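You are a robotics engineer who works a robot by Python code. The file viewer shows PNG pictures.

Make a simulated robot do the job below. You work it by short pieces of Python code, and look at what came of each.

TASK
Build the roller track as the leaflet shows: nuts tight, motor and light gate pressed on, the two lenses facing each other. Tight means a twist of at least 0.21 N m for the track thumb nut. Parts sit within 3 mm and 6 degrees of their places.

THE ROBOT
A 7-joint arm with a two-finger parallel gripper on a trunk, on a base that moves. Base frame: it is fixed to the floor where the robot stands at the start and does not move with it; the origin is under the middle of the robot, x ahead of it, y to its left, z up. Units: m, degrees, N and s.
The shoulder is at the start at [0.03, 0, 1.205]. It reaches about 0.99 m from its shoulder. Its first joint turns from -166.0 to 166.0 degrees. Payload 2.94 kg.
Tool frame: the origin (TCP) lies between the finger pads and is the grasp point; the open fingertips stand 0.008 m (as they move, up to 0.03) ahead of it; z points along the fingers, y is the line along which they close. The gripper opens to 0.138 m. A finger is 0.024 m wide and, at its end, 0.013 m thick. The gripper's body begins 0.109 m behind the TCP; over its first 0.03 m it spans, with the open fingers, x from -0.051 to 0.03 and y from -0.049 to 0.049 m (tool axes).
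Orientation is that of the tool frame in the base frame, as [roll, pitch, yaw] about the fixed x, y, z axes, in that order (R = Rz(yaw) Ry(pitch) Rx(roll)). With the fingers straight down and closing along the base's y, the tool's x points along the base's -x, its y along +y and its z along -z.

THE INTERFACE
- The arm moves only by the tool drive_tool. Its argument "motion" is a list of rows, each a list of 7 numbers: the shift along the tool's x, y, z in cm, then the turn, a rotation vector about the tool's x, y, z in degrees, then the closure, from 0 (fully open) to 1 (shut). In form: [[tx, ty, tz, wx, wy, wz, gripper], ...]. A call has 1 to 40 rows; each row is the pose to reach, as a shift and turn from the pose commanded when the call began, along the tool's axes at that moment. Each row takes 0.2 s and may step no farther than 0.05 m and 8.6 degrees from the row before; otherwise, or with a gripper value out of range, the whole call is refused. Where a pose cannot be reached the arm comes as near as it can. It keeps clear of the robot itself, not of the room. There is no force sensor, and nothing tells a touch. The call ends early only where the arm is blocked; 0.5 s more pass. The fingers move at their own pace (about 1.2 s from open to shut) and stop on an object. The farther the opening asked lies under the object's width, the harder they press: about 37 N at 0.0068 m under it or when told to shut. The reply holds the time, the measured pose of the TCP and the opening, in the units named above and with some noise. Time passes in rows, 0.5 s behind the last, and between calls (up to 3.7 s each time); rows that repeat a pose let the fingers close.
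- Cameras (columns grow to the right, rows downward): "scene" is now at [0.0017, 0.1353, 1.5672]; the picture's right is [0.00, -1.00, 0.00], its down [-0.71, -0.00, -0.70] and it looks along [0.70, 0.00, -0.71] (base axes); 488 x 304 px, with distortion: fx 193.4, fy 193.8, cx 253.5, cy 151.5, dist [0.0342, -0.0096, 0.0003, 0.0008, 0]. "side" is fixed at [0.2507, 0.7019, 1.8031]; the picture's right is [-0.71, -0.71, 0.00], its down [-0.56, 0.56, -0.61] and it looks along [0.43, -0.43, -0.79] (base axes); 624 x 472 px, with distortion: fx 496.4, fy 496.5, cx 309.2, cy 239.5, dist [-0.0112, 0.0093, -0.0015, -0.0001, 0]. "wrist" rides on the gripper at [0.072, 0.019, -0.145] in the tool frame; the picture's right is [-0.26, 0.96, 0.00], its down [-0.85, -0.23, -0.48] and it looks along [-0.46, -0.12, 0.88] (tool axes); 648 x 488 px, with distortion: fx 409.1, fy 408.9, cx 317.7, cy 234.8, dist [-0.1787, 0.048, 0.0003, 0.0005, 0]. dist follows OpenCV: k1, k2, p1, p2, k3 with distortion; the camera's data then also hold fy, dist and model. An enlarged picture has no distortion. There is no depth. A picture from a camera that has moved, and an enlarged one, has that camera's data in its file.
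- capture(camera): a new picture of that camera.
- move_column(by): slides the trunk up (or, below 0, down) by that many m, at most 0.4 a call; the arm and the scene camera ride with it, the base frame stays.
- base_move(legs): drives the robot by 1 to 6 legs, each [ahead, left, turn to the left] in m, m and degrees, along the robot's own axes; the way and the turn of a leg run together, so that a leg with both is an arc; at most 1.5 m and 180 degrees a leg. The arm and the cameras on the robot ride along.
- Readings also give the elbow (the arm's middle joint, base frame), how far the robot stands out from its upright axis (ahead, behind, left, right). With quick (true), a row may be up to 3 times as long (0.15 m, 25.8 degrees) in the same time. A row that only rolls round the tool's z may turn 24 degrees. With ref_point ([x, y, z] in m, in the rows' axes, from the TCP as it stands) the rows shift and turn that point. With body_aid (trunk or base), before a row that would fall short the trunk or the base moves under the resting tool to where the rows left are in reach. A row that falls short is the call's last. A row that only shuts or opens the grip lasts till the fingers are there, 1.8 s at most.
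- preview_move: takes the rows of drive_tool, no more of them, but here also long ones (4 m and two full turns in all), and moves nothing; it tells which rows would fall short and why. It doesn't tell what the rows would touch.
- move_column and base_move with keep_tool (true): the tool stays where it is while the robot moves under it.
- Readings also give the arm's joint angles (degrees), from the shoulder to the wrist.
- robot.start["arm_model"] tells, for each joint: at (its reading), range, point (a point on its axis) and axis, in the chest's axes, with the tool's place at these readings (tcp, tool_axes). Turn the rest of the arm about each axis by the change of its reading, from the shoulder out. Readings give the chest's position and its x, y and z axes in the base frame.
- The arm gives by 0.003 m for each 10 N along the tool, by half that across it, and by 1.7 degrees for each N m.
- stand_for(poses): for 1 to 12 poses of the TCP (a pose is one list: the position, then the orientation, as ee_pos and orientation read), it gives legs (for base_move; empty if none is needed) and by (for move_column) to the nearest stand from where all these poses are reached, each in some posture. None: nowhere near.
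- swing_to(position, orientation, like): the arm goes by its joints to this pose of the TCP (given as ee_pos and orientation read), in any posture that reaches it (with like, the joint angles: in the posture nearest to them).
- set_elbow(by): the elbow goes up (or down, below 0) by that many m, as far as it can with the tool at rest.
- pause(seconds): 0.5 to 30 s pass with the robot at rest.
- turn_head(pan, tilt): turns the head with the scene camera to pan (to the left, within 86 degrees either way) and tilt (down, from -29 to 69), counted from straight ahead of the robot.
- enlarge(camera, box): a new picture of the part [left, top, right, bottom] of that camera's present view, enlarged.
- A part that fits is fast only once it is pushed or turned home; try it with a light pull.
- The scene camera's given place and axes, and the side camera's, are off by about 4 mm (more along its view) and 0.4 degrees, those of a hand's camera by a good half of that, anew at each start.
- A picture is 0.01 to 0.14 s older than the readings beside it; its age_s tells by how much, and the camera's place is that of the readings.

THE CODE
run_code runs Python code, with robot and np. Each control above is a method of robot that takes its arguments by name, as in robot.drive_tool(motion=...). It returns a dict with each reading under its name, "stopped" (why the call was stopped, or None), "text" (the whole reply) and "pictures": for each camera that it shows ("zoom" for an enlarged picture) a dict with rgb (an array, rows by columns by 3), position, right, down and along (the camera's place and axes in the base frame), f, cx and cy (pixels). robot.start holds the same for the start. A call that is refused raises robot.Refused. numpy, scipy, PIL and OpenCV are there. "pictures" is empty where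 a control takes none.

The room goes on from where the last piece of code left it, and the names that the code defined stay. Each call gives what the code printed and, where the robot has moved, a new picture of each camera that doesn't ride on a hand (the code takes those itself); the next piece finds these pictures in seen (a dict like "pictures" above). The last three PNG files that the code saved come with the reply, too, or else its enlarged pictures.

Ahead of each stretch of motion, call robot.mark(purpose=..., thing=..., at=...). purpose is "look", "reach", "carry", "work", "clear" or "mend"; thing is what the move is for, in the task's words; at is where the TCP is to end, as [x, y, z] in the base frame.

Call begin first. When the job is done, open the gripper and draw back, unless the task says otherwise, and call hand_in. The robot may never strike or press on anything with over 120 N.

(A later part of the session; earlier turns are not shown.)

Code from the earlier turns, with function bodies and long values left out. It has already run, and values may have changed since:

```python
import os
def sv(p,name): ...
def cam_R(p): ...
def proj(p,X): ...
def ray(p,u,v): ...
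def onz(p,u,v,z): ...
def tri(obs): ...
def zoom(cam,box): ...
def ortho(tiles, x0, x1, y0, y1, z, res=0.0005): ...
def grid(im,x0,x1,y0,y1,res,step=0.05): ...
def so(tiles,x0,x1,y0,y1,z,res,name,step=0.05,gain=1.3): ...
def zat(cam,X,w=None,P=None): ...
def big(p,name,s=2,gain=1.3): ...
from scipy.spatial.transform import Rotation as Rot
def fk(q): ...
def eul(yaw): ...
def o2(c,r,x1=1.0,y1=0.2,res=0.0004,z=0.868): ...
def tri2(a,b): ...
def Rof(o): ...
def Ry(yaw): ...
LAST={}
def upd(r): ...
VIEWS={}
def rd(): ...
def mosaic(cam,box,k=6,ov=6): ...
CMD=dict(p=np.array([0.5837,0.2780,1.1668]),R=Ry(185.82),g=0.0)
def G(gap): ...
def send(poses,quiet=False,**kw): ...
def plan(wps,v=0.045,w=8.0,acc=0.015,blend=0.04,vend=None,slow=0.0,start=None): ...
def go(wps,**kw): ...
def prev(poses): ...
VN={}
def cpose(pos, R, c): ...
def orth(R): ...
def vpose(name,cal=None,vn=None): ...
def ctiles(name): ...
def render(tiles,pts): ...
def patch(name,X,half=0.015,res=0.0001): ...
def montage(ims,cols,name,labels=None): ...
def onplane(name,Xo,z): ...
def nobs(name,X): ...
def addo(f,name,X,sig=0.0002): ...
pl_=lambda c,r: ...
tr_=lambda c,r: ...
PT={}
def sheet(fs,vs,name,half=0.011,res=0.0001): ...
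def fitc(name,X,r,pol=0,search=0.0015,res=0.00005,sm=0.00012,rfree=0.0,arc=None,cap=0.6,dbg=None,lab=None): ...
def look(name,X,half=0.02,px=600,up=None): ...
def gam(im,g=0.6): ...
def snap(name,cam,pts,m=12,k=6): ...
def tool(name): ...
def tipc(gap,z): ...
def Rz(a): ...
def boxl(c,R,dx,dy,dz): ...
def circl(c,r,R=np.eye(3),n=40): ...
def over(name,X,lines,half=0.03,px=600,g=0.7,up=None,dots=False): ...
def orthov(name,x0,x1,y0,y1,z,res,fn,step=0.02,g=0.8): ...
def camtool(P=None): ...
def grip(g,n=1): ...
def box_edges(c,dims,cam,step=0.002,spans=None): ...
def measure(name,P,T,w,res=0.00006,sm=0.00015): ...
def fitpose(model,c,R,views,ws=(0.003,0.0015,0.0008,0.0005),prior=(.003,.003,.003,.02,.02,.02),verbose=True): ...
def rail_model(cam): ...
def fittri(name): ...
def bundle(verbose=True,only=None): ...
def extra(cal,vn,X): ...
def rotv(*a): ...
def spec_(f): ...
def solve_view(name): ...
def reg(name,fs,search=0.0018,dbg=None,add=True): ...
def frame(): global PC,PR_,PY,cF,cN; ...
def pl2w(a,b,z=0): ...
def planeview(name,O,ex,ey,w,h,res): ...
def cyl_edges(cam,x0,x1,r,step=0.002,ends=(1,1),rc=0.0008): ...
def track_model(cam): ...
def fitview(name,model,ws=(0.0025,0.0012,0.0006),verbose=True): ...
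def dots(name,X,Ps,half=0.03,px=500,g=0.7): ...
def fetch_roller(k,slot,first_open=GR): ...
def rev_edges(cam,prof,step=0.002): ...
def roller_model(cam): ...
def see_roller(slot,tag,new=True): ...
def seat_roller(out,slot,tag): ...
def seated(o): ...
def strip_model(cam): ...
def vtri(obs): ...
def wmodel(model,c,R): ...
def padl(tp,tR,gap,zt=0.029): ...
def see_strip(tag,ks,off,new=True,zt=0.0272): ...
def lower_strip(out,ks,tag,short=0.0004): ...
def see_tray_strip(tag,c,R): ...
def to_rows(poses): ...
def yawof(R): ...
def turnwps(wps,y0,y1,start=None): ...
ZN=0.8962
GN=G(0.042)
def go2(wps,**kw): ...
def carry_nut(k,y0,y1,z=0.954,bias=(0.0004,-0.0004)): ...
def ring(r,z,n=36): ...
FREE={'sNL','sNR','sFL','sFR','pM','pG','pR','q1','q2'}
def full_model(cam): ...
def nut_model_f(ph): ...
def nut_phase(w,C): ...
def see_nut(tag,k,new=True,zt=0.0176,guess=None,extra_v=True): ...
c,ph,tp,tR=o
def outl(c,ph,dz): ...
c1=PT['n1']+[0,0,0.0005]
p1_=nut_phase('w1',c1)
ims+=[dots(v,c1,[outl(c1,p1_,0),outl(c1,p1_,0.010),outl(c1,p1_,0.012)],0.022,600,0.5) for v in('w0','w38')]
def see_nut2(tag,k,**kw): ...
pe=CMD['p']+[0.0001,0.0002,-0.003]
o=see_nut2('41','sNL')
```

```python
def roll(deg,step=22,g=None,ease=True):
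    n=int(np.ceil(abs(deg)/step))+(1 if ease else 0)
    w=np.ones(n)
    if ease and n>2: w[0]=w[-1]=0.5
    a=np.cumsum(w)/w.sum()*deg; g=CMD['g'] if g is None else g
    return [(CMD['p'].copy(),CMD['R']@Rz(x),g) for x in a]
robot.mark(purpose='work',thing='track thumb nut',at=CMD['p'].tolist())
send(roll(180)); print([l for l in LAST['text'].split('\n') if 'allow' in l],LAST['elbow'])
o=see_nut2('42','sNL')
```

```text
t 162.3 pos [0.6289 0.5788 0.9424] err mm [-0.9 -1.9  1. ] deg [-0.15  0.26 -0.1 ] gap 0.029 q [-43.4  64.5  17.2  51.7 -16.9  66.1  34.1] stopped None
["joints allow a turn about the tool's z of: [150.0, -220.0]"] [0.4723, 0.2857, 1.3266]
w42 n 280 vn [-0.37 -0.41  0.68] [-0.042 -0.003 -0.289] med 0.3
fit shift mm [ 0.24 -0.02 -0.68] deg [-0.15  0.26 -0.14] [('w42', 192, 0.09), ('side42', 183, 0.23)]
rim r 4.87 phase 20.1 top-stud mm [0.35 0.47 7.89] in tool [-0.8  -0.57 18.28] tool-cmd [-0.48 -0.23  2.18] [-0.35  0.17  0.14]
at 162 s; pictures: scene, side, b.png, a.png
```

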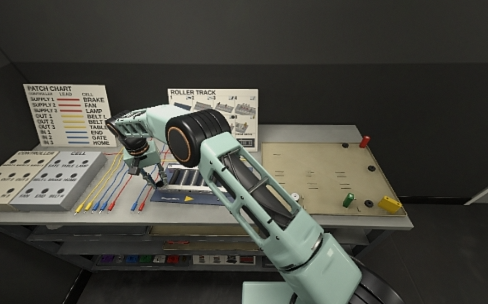

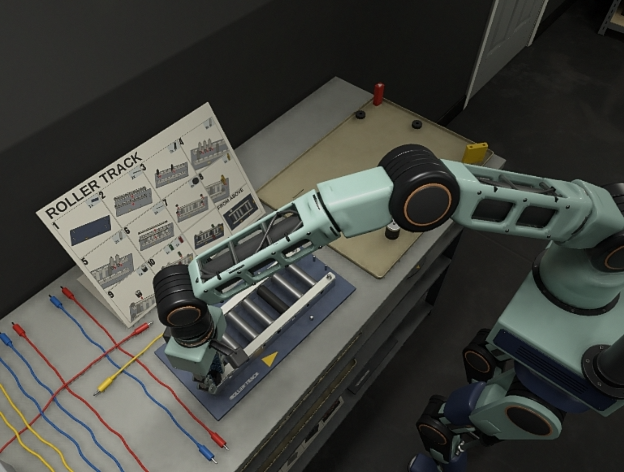

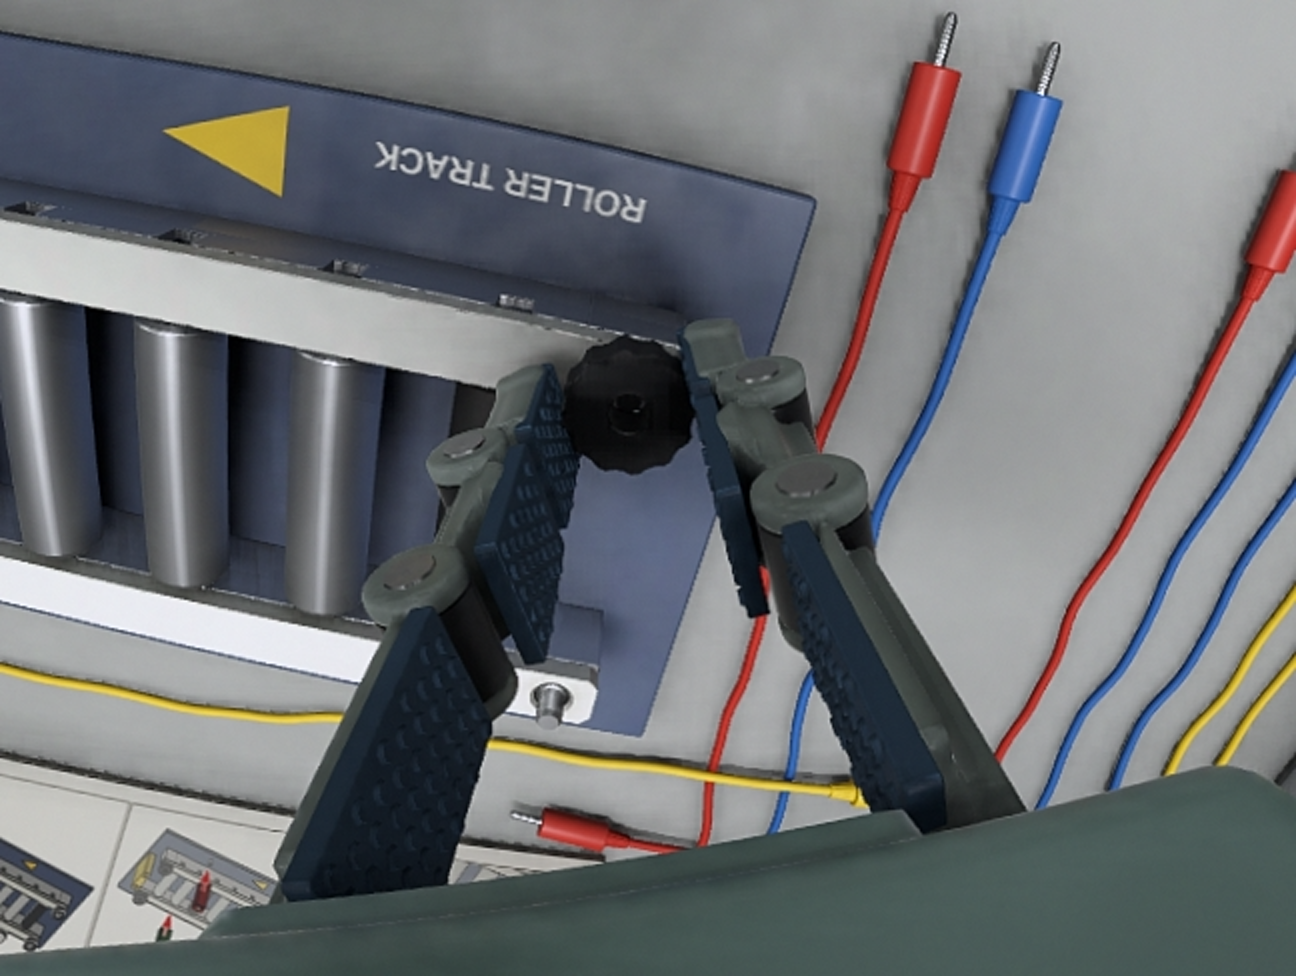

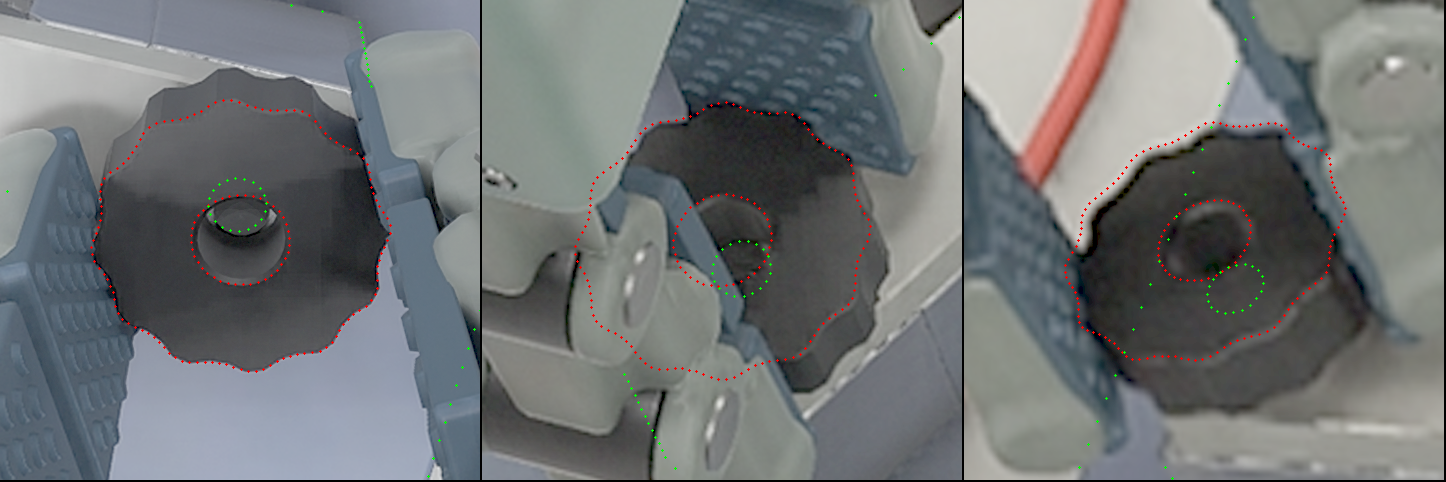

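```python
robot.mark(purpose='work',thing='track thumb nut',at=CMD['p'].tolist())
send(roll(135)); print([l for l in LAST['text'].split('\n') if 'allow' in l],LAST['elbow'])
o=see_nut2('43','sNL')
```

```text
t 164.2 pos [0.629  0.5808 0.9422] err mm [-0.8  0.1  0.8] deg [ 0.22  0.04 -0.2 ] gap 0.029 q [-53.8  63.8  -7.4  52.3   7.7  64.2 158.2] stopped None
["joints allow a turn about the tool's z of: [20.0, -350.0]"] [0.4354, 0.3146, 1.3355]
w43 n 436 vn [-0.65 -0.26  0.95] [-0.035  0.34  -0.508] med 0.18
fit shift mm [-0.32 -0.55 -1.57] deg [ 0.53 -0.37 -2.14] [('w43', 194, 0.09), ('side43', 136, 0.19)]
rim r 4.74 phase 5.6 top-stud mm [-0.04 -0.37  6.27] in tool [-1.4  -0.67 19.16] tool-cmd [ 1.11 -0.13  1.44] [0.17 0.13 0.51]
at 164 s; pictures: scene, side, b.png, a.png
```

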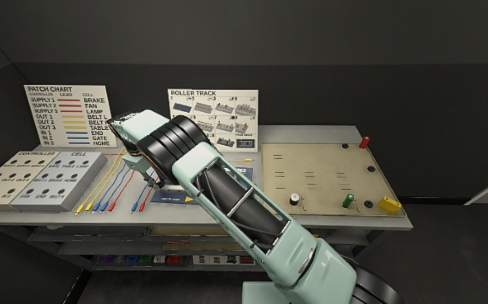

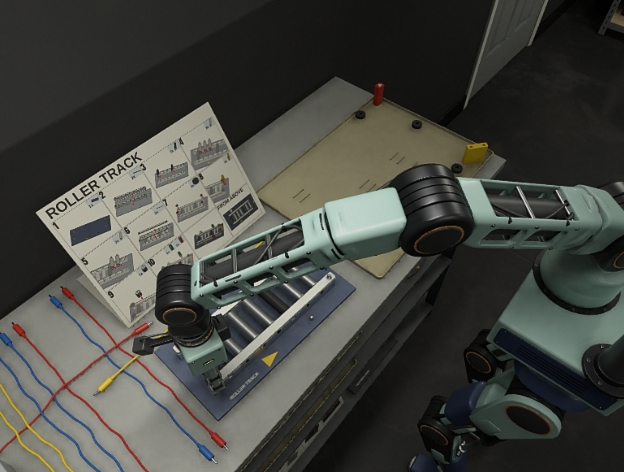

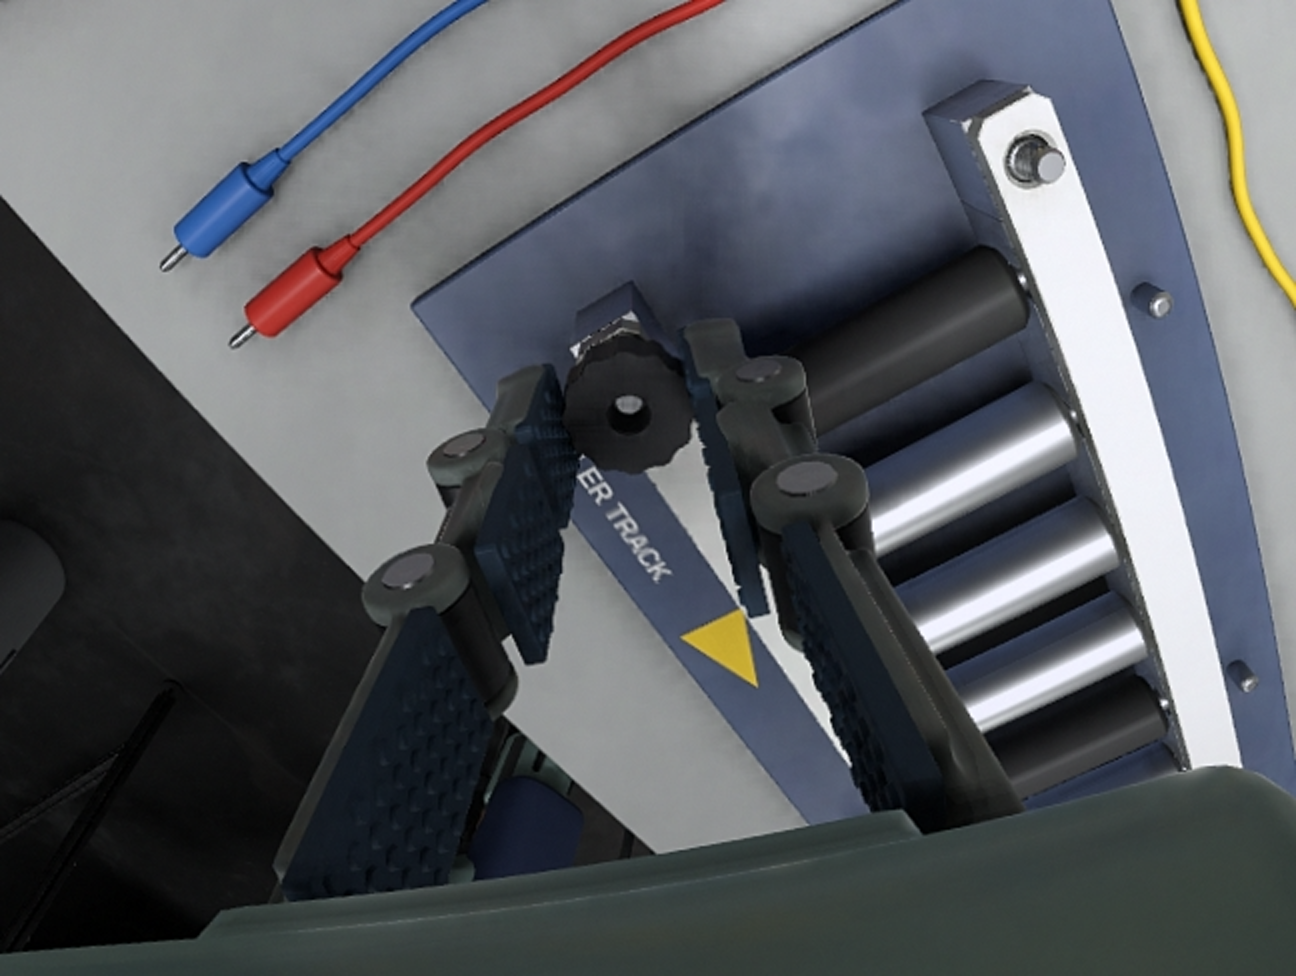

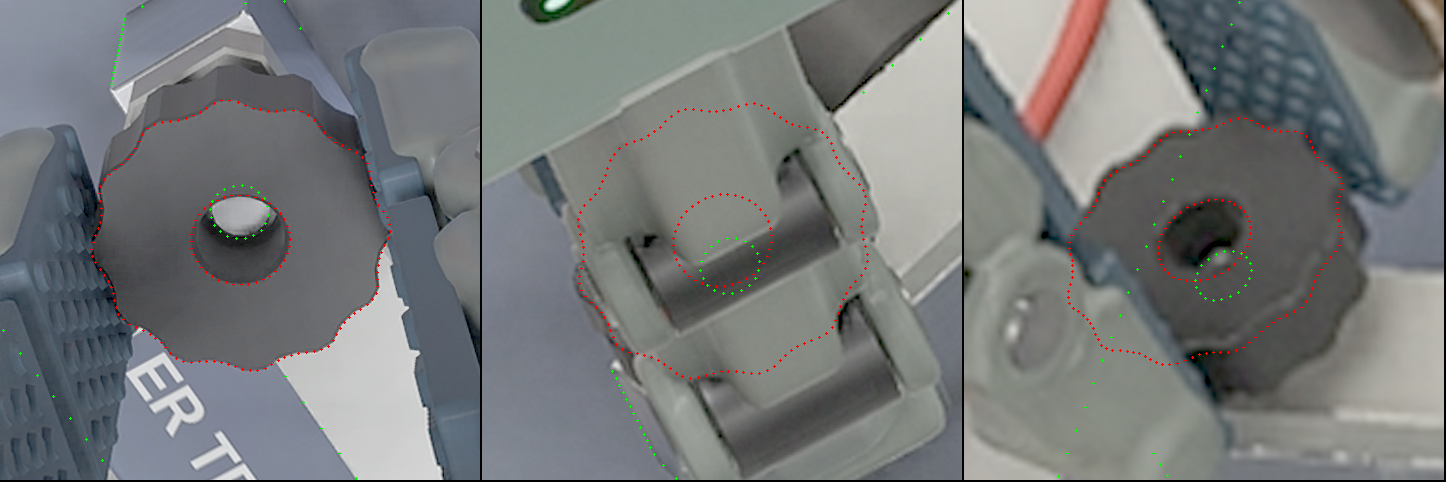

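```python
def prof(deg,top=23):
    n=int(np.ceil((abs(deg)-48)/top)); mid=(abs(deg)-48)/n if n>0 else 0
    st=[8,16]+[mid]*n+[16,8] if abs(deg)>=64 else [abs(deg)/np.ceil(abs(deg)/8)]*int(np.ceil(abs(deg)/8))
    return np.sign(deg)*np.cumsum(st)
def stroke(deg,dp0=(0,0,0),dp1=(0,0,0),g=None,start=None):
    s=start or (CMD['p'],CMD['R'],CMD['g']); g=s[2] if g is None else g; a=prof(deg)
    return [(s[0]+dp0+(np.array(dp1) if i==len(a)-1 else 0),s[1]@Rz(x),g) for i,x in enumerate(a)]
GO=G(0.039); GT=G(0.0248)
def regrip(back,dp,g=GT):
    a=[(CMD['p'].copy(),CMD['R'].copy(),GO)]; b=stroke(-back,dp0=np.array(dp,float),start=a[-1]); return a+b+[(b[-1][0],b[-1][1],g)]
def nut_h(w,k,guess):
    """height of the nut's top over the stud's top, from one wrist view, nut taken as coaxial"""
    C=PT[k]+[0,0,guess]; C,_=fitc(w,C,0.00487,0,search=0.0015,cap=0.4); ph=nut_phase(w,C); m=nut_model_f(np.radians(ph))
    c,R=fitpose(m,C,np.eye(3),[w],ws=(0.0008,0.0005),prior=(.002,.002,1e-5,1e-4,1e-4,.02),verbose=False)
    pos=vpose(w)[0]; az=np.degrees(np.arctan2(*(PT[k]-pos)[[1,0]])); dbg=[]
    Sx,_=fitc(w,PT[k],0.003,0,search=0.0006,arc=(az-65,az+65),dbg=dbg)
    d=c-pos; t=((Sx-pos)[:2]@d[:2])/(d[:2]@d[:2]); X=pos+t*d
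    print('nut top over stud top %.2f mm (side miss %.2f), stud seen off by'%((X[2]-Sx[2])*1e3,np.linalg.norm((X-Sx)[:2])*1e3),np.round((Sx-PT[k])[:2]*1e3,2),'phase %.1f'%((ph+yawof(R))%30))
    return X[2]-Sx[2],dbg[0]
montage([nut_h('w'+t,'sNL',g)[1] for t,g in(('41',.0085),('42',.008),('43',.007))],3,'c.png')
robot.mark(purpose='work',thing='track thumb nut',at=(CMD['p']-[0,0,0.003]).tolist())
a=regrip(315,[0,0,-0.001]); send(a)
send(stroke(315,dp0=[0,0,-0.0012],dp1=[0,0,-0.0012]))
o=see_nut2('44','sNL',zt=0.017); nut_h('w44','sNL',o[0][2]-PT['sNL'][2]); os.remove('b.png')
```

```text
nut top over stud top 8.94 mm (side miss 0.07), stud seen off by [ 0.17 -0.37] phase 19.7
nut top over stud top 8.11 mm (side miss 0.05), stud seen off by [0.27 0.51] phase 20.3
nut top over stud top 7.91 mm (side miss 0.04), stud seen off by [0.3 0.3] phase 5.9
t 168.9 pos [0.6293 0.5808 0.9414] err mm [-0.5  0.1  1. ] deg [-0.12 -0.19 -0.2 ] gap 0.0299 q [ -32.5   71.1   46.3   52.2  -46.4   71.6 -134.4] stopped None
t 172.5 pos [0.6299 0.5801 0.9389] err mm [ 0.1 -0.6  0.9] deg [ 0.2   0.36 -0.3 ] gap 0.0299 q [-53.6  64.   -7.1  51.9   7.4  64.4 158.2] stopped None
w44 n 426 vn [-0.61 -0.98  0.14] [-0.005  0.191 -0.388] med 0.12
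fit shift mm [ 0.03 -0.02 -0.14] deg [ 0.54 -0.47 -1.39] [('w44', 190, 0.11), ('side44', 136, 0.23)]
rim r 4.76 phase 19.9 top-stud mm [-0.13 -0.39  5.31] in tool [-0.79 -0.61 17.14] tool-cmd [ 0.81 -0.68  1.87] [0.03 0.13 0.29]
nut top over stud top 6.84 mm (side miss 0.00), stud seen off by [0.18 0.25] phase 20.5
at 172 s; pictures: scene, side, c.png, a.png
```

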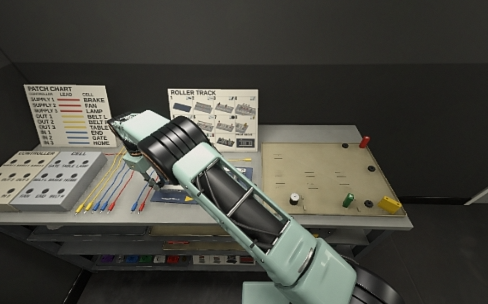

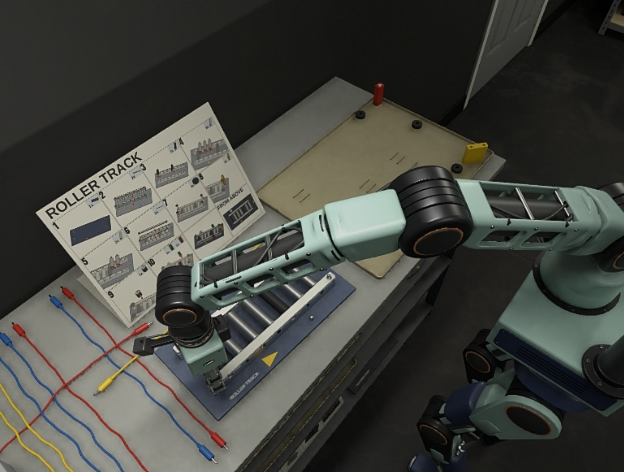

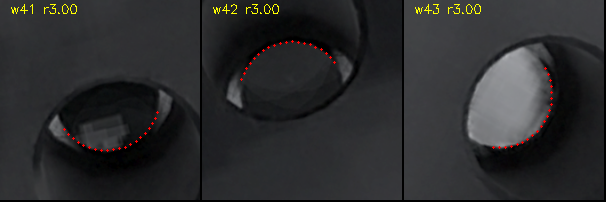

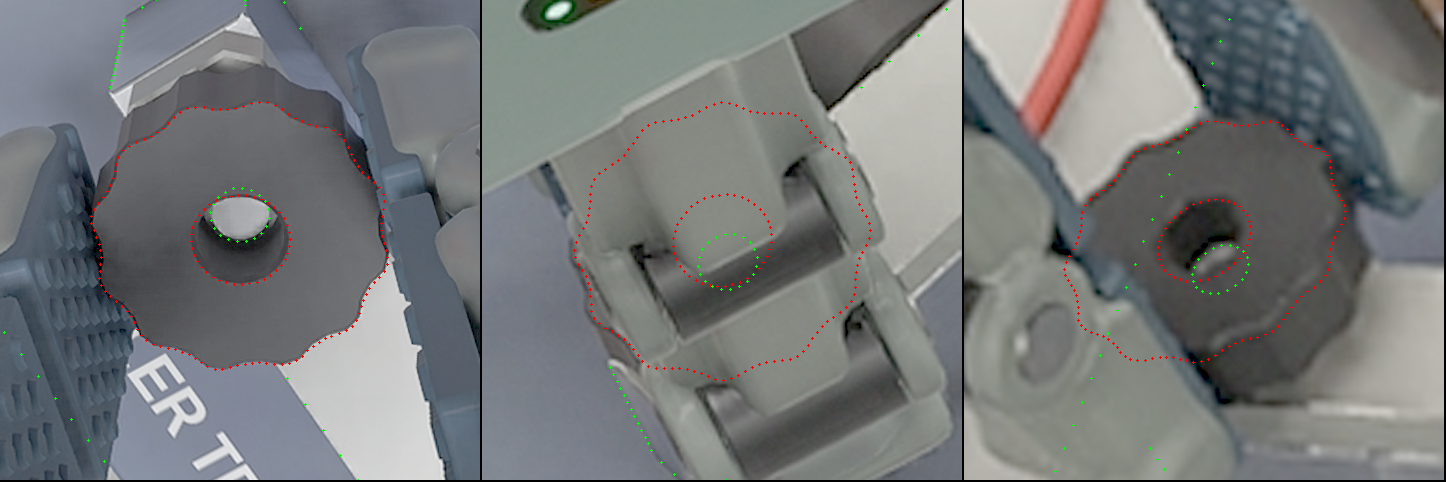

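```python
def quick_nut(tag,k,guess):
    w='w'+tag
    VIEWS[w]=dict(cam='wrist',tiles=mosaic('wrist',[0,0,648,430],k=2)+mosaic('wrist',[275,165,360,245],k=6),**rd()); VN.pop(w,None)
    fitview(w,full_model,verbose=False); h,d=nut_h(w,k,guess); tp,tR=tool(w)
    print('   tool-cmd mm',np.round((tp-CMD['p'])*1e3,2),'deg',np.round(Rot.from_matrix(tR@CMD['R'].T).as_rotvec(degrees=True),2),'nut in tool',np.round(tR.T@(PT[k]+[0,0,h]-tp)*1e3,2),'yaw %.1f'%yawof(CMD['R']))
    return h
def one_stroke(k,h,back,fwd,tag,g=GT):
    z=PT[k][2]+h+0.0168; dz=-0.00125*fwd/360
    robot.mark(purpose='work',thing='track thumb nut',at=[*map(float,CMD['p'][:2]),float(z+dz)])
    a=regrip(back,[0,0,z-CMD['p'][2]],g); a+=stroke(fwd,dp0=[0,0,dz/2],dp1=[0,0,dz/2],start=a[-1]); send(a)
    return quick_nut(tag,k,h+dz)
h=0.00684
h=one_stroke('sNL',h,315,315,'45')
h=one_stroke('sNL',h,330,330,'46')
h=one_stroke('sNL',h,330,330,'47')
big(robot.capture(camera='wrist')['pictures']['wrist'],'a.png',1,1)
```

```text
t 180.5 pos [0.628  0.5809 0.9411] err mm [-1.8  0.2  1.1] deg [ 0.25  0.14 -0.1 ] gap 0.0292 q [-54.1  63.7  -8.2  52.4   8.3  64.3 157.8] stopped None
nut top over stud top 5.57 mm (side miss 0.01), stud seen off by [-0.02 -0.05] phase 6.1
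   tool-cmd mm [ 0.63 -1.11  1.22] deg [0.05 0.09 0.22] nut in tool [ 0.06 -0.53 18.2 ] yaw 75.0
t 188.9 pos [0.6296 0.5792 0.9393] err mm [-0.2 -1.5  0.7] deg [ 0.03  0.1  -0.2 ] gap 0.0292 q [-54.3  63.9  -8.5  52.4   8.5  64.2 157.9] stopped None
nut top over stud top 4.40 mm (side miss 0.02), stud seen off by [0.15 0.12] phase 6.0
   tool-cmd mm [ 0.62 -1.13  1.36] deg [ 0.   -0.05  0.22] nut in tool [ 0.08 -0.58 18.19] yaw 75.0
t 197.5 pos [0.6294 0.5814 0.9381] err mm [-0.4  0.7  0.6] deg [-0.03 -0.1  -0.  ] gap 0.0296 q [-54.   63.9  -7.8  52.4   7.7  64.1 158.1] stopped None
nut top over stud top 3.90 mm (side miss 0.00), stud seen off by [ 0.06 -0.03] phase 27.2
   tool-cmd mm [ 0.7  -0.62  1.57] deg [ 0.09 -0.1   0.08] nut in tool [-0.46 -0.53 17.71] yaw 75.0
at 197 s; pictures: scene, side, a.png
```

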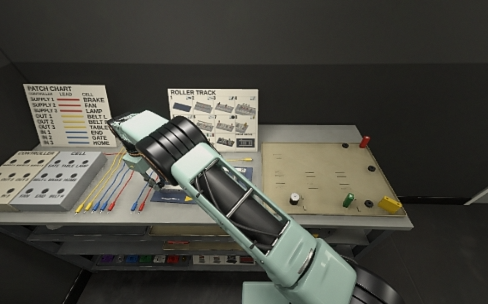

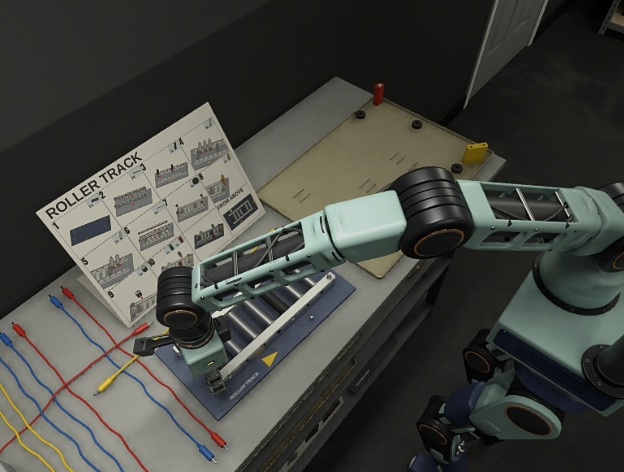

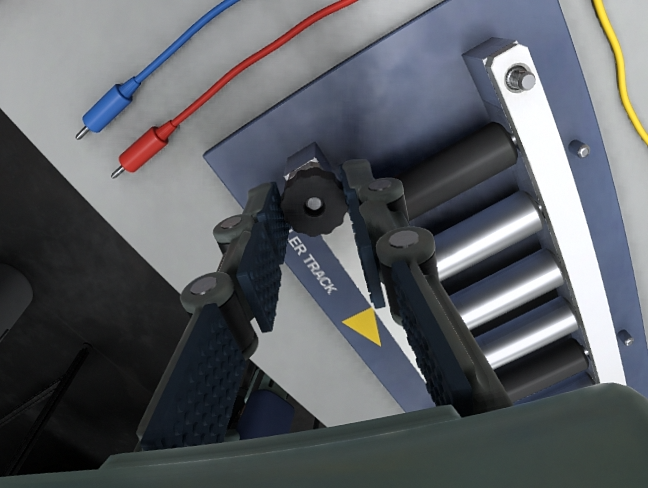

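```python
robot.mark(purpose='work',thing='track thumb nut',at=CMD['p'].tolist())
p,R=CMD['p'].copy(),CMD['R'].copy()
send([(p,R,1.0),(p,R@Rz(3),1.0),(p,R@Rz(6),1.0),(p,R@Rz(9),1.0)])
h=quick_nut('48','sNL',h)
```

```text
t 199.1 pos [0.6295 0.5814 0.9379] err mm [-0.3  0.7  0.4] deg [ 0.09 -0.04  0.5 ] gap 0.0288 q [-54.7  64.1  -9.3  52.2   9.4  64.3 165.7] stopped None
nut top over stud top 3.80 mm (side miss 0.06), stud seen off by [-0.08  0.01] phase 26.3
   tool-cmd mm [ 0.62 -0.66  1.41] deg [ 0.08 -0.1   0.76] nut in tool [-0.46 -0.4  17.65] yaw 66.0
at 199 s; pictures: scene, side, 857_zoom.png, 858_zoom.png, 859_zoom.png
```

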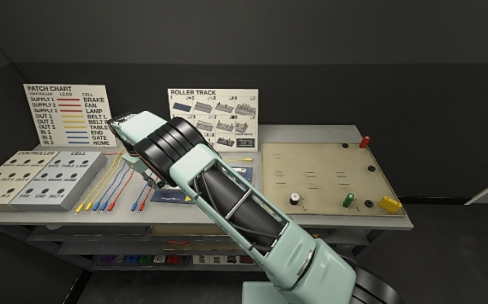

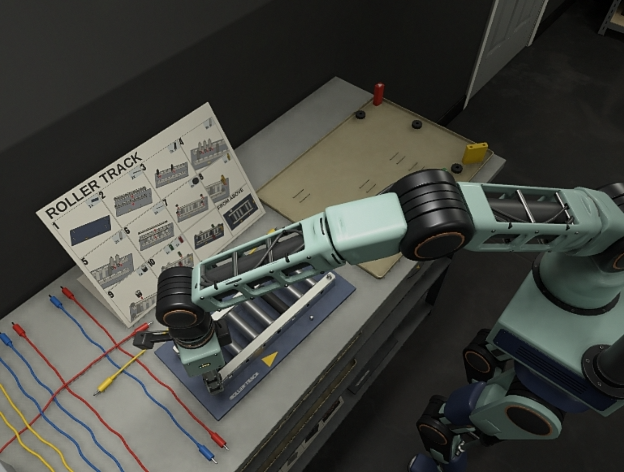

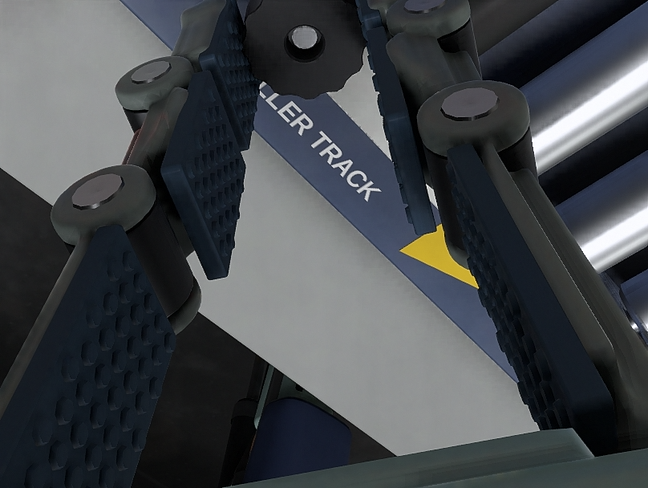

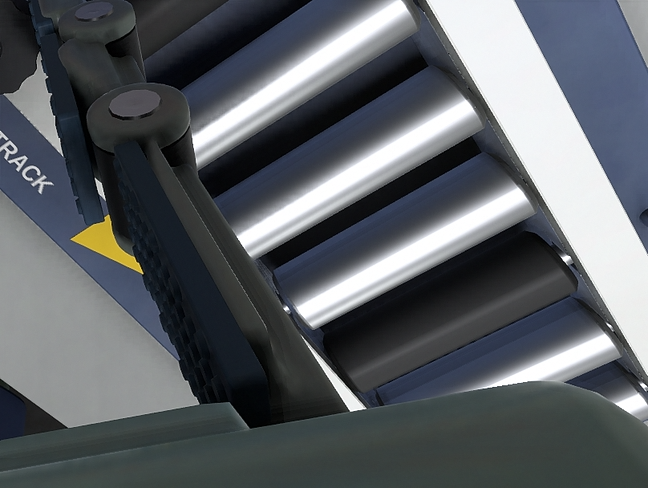

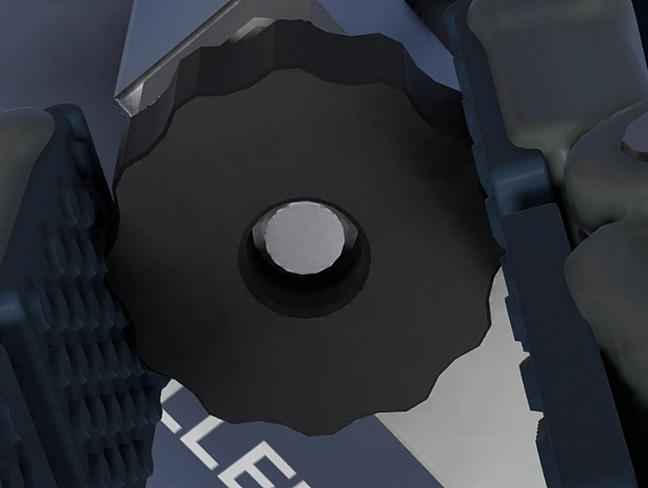

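```python
p,R=CMD['p'].copy(),CMD['R'].copy()
send([(p,R@Rz(1.5),1.0),(p,R@Rz(3),1.0)])
h=quick_nut('49','sNL',h); big(robot.capture(camera='wrist')['pictures']['wrist'],'a.png',1,1)
```

```text
t 199.8 pos [0.6297 0.5816 0.9379] err mm [-0.1  0.9  0.4] deg [-0.04  0.13  0.8 ] gap 0.0293 q [-54.8  64.3  -9.9  51.8  10.   64.6 168.2] stopped None
nut top over stud top 3.78 mm (side miss 0.04), stud seen off by [0.15 0.16] phase 24.6
   tool-cmd mm [ 1.07 -0.31  1.57] deg [0.14 0.05 1.02] nut in tool [-0.99 -0.58 17.85] yaw 63.0
at 200 s; pictures: scene, side, a.png
```

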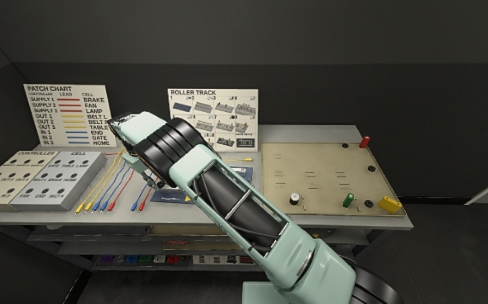

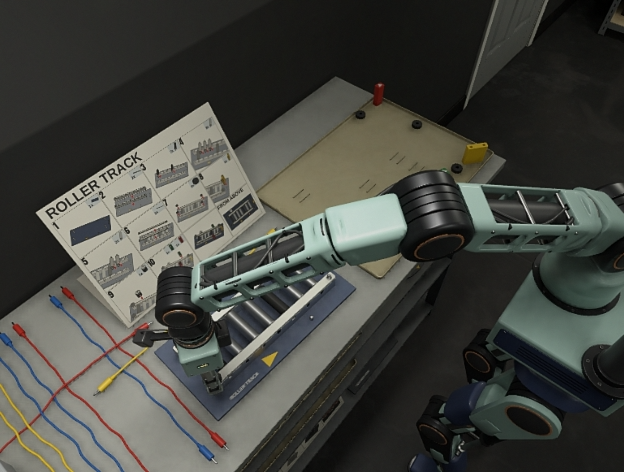

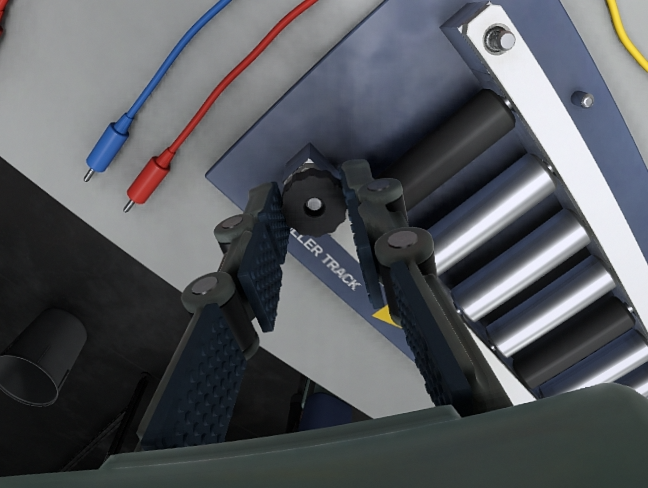

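```python
PH={k:[nut_phase(v,PT[k]+[0,0,0.0005]) for v in vs] for k,vs in(('n1',['w1','side0']),('n2',['side0','side24']),('n3',['w29','side0']),('n4',['side0']))}; print(PH)
def flat_yaw(ph,near): return near+((ph+90-18-near+15)%30-15)
def fetch_nut(n,y0,near,tag):
    yw=flat_yaw(np.mean(PH[n]),near); gn=np.r_[PT[n][:2],ZN+0.0005]-[-0.0003,-0.0008,0]; print('yaw',yw)
    robot.mark(purpose='reach',thing='track thumb nut',at=gn.tolist())
    go2(turnwps([dict(p=np.r_[CMD['p'][:2],0.995],b=0.03),dict(p=gn+[0,0,0.09],g=GN,b=0.03),dict(p=gn)],y0,yw),vend=0.010,slow=0.015)
    w='w'+tag; P=snap(w,'wrist',[gn+[a,b,-0.02] for a in(-.02,.02) for b in(-.02,.02)],k=6); big(P,'b.png',1,1); dbg=[]
    reg(w,[n],dbg=dbg,search=0.003,add=False); X=_reg_last(w,n); tp,tR=tool(w); print('nut in tool',tR.T@(X-tp)); return yw
def _reg_last(w,n): return fitc(w,PT[n],0.00435,1,search=0.003,cap=0.4)[0]
robot.mark(purpose='clear',thing='track thumb nut',at=[*map(float,CMD['p'][:2]),0.99]); grip(GO)
quick_nut('50','sNL',h); FREE.discard('sNL')
yw=fetch_nut('n2',63,275,'51')
snap('side51','side',[PT['sNL']+[0,0,z] for z in(-0.03,0.02)]); snap('scene51','scene',[PT['sNL']+[0,0,z] for z in(-0.03,0.02)])
c=PT['sNL']+[0,0,0.0036]; ph=nut_phase('side51',c)
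montage([dots(v,c-[0,0,.008],[outl(c,ph,0),outl(c,ph,0.01)],0.028,600,0.5) for v in('side51','scene51')],2,'a.png')
```

```text
{'n1': [25.5, 25.5], 'n2': [27.0, 27.25], 'n3': [17.0, 14.25], 'n4': [0.25]}
t 201.1 pos [0.6296 0.581  0.9368] err mm [-0.2  0.3 -0.7] deg [ 0.05  0.09 -0.2 ] gap 0.0387 q [-55.   64.3 -10.1  51.7  10.1  64.6 169.1] stopped None
nut top over stud top 3.79 mm (side miss 0.05), stud seen off by [0.01 0.15] phase 23.9
   tool-cmd mm [ 1.12 -0.07  1.12] deg [-0.03 -0.   -0.01] nut in tool [-1.2  -0.53 17.38] yaw 63.0
yaw 279.125
t 208.2 pos [ 0.655  -0.2471  0.8959] err mm [ 0.  -0.8 -0.8] deg [-0.23  0.17 -0.23] gap 0.0414 q [  60.2   45.2   25.7  106.5  -32.3   35.7 -107.5] stopped None
w51 n2 [0.68 0.99]
nut in tool [0.0007 0.0009 0.0194]
at 208 s; pictures: scene, side, b.png, a.png
```

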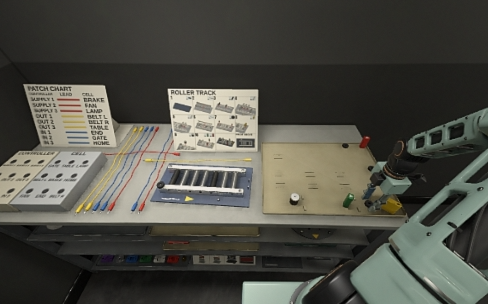

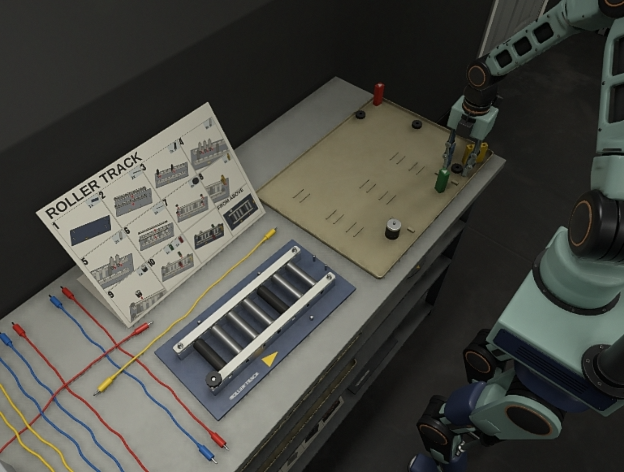

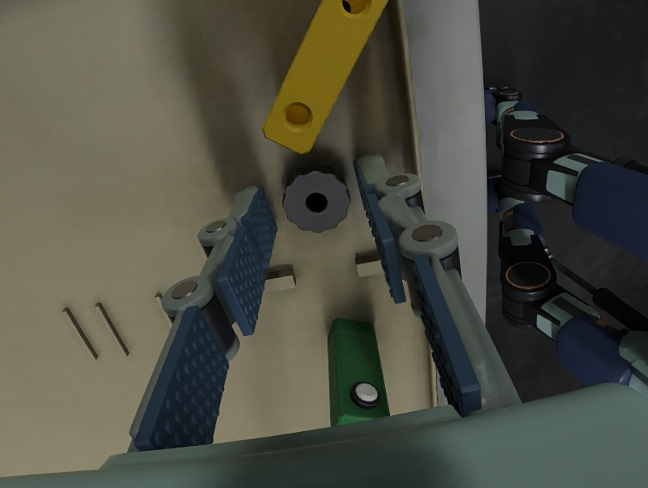

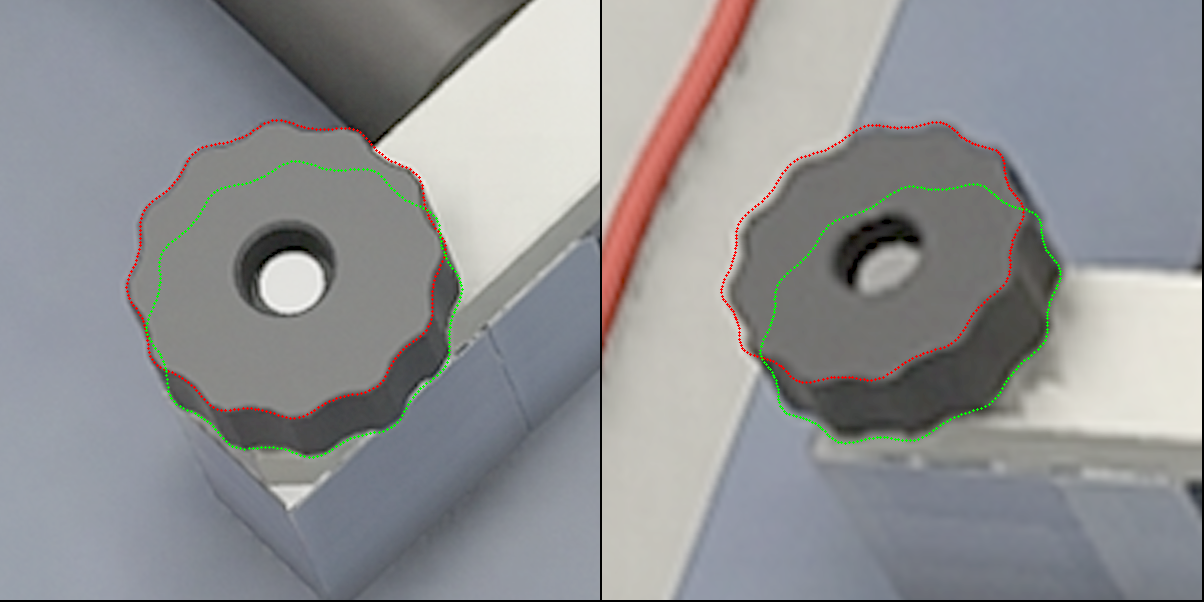

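```python
VIEWS['w51']['tiles']+=mosaic('wrist',[250,0,410,165],k=4)+mosaic('wrist',[320,305,400,430],k=5)
grip(1.0)
carry_nut('sNR',yw,367,z=0.9555,bias=(0.0004,-0.0006))
print([l for l in LAST['text'].split('\n') if 'allow' in l])
o=see_nut2('52','sNR',zt=0.0185)
```

```text
t 209.0 pos [ 0.655  -0.247   0.8961] err mm [ 0.  -0.7 -0.6] deg [-0.21  0.07 -0.23] gap 0.029 q [  60.2   45.2   25.7  106.5  -32.3   35.7 -107.5] stopped None
t 213.0 pos [0.6402 0.259  0.9535] err mm [ 0.2 -1.6 -2. ] deg [0.2  0.02 0.2 ] gap 0.029 q [  13.4   43.5   50.2  113.4  -46.9   46.1 -117.1] stopped None
["joints allow a turn about the tool's z of: [360.0, -70.0]"]
w52 n 291 vn [-0.02 -0.47 -0.22] [-0.064 -0.109  0.111] med 0.12
fit shift mm [ 0.38 -0.    0.57] deg [ 0.03 -0.73 -1.96] [('w52', 177, 0.12), ('side52', 165, 0.17)]
rim r 4.76 phase 25.3 top-stud mm [ 0.67  0.81 19.75] in tool [ 0.84 -0.46 17.93] tool-cmd [ 0.31 -0.42 -0.43] [0.22 0.05 0.06]
at 213 s; pictures: scene, side, b.png, a.png
```

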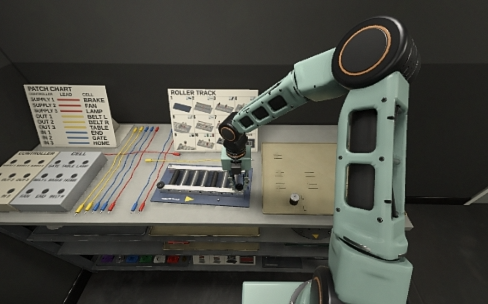

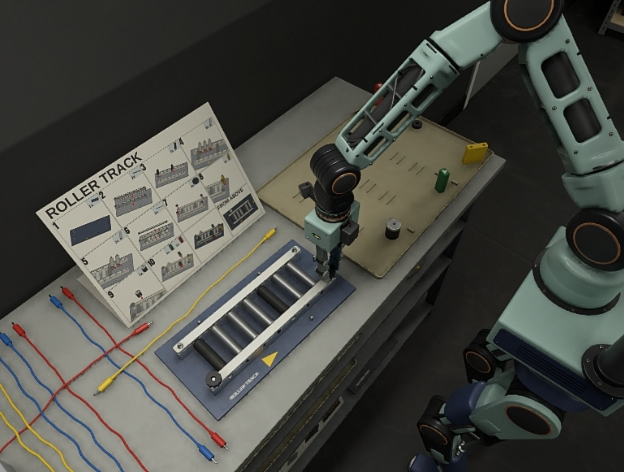

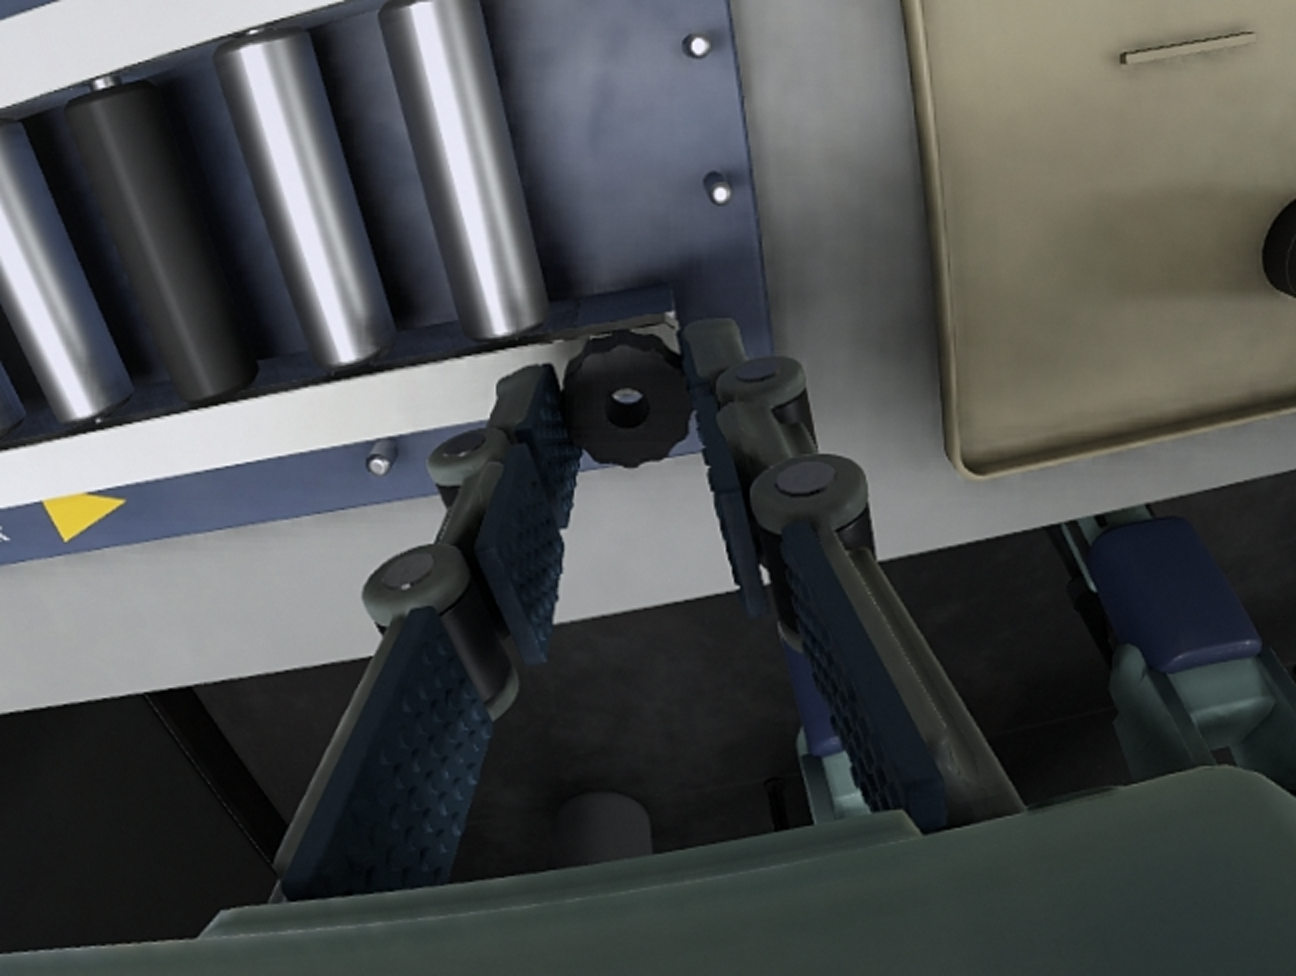

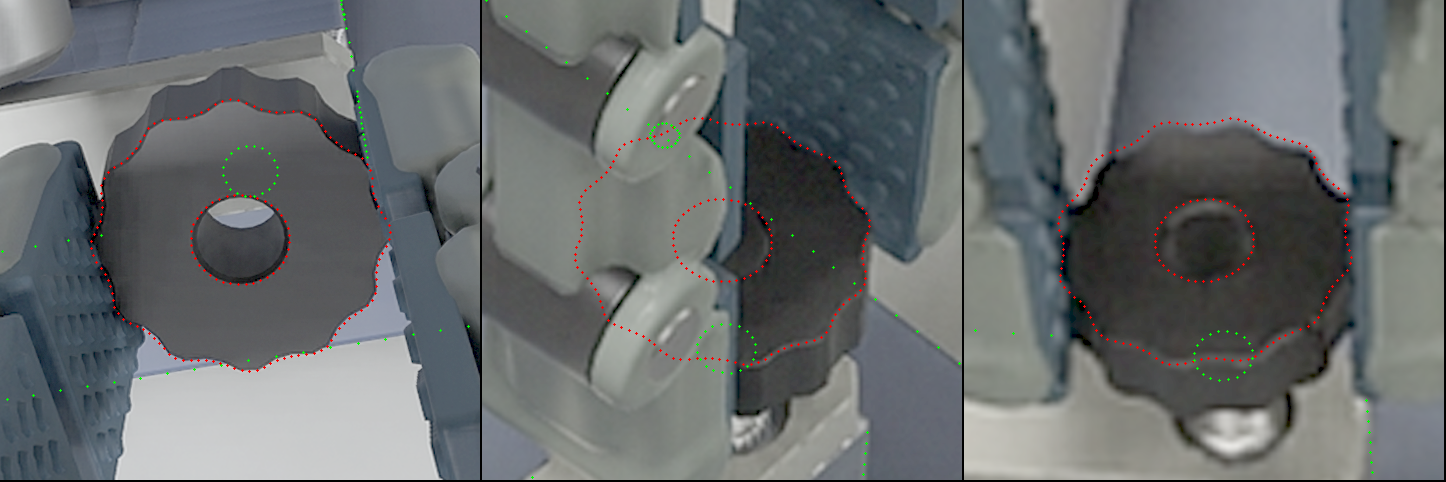

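```python
def put_nut(o,k,tag):
    c,ph,tp,tR=o; d=PT[k]-c; ex=(tR.T@(c-tp))[0]
    p0=CMD['p']+[d[0],d[1],-0.003]; pe=CMD['p']+d+[0,0,0.0085-0.0014]+tR[:,0]*ex*0.5
    robot.mark(purpose='carry',thing='track thumb nut',at=pe.tolist())
    go([dict(p=p0,b=0.001),dict(p=np.r_[p0[:2],pe[2]+0.002],b=0.001),dict(p=pe)],v=0.004,acc=0.003)
    o=see_nut2(tag,k,zt=(tR.T@(c-tp))[2]); os.remove('b.png'); return nut_h('w'+tag,k,0.0089)[0]
h=put_nut(o,'sNR','53')
```

```text
t 213.9 pos [0.6398 0.2605 0.9438] err mm [0.  0.6 0.9] deg [0.3  0.04 0.2 ] gap 0.029 q [  12.7   44.4   49.   113.7  -48.1   44.8 -116.3] stopped None
w53 n 282 vn [ 0.32 -0.1  -0.3 ] [-0.084 -0.05   0.036] med 0.12
fit shift mm [0.01 0.03 0.01] deg [ 0.29 -0.69 -1.15] [('w53', 182, 0.1), ('side53', 169, 0.2)]
rim r 4.84 phase 25.6 top-stud mm [0.12 0.03 9.33] in tool [ 1.02 -0.47 17.92] tool-cmd [-0.15 -0.49  1.79] [0.27 0.06 0.28]
nut top over stud top 8.42 mm (side miss 0.22), stud seen off by [-0.36 -0.14] phase 25.8
at 214 s; pictures: scene, side, a.png
```

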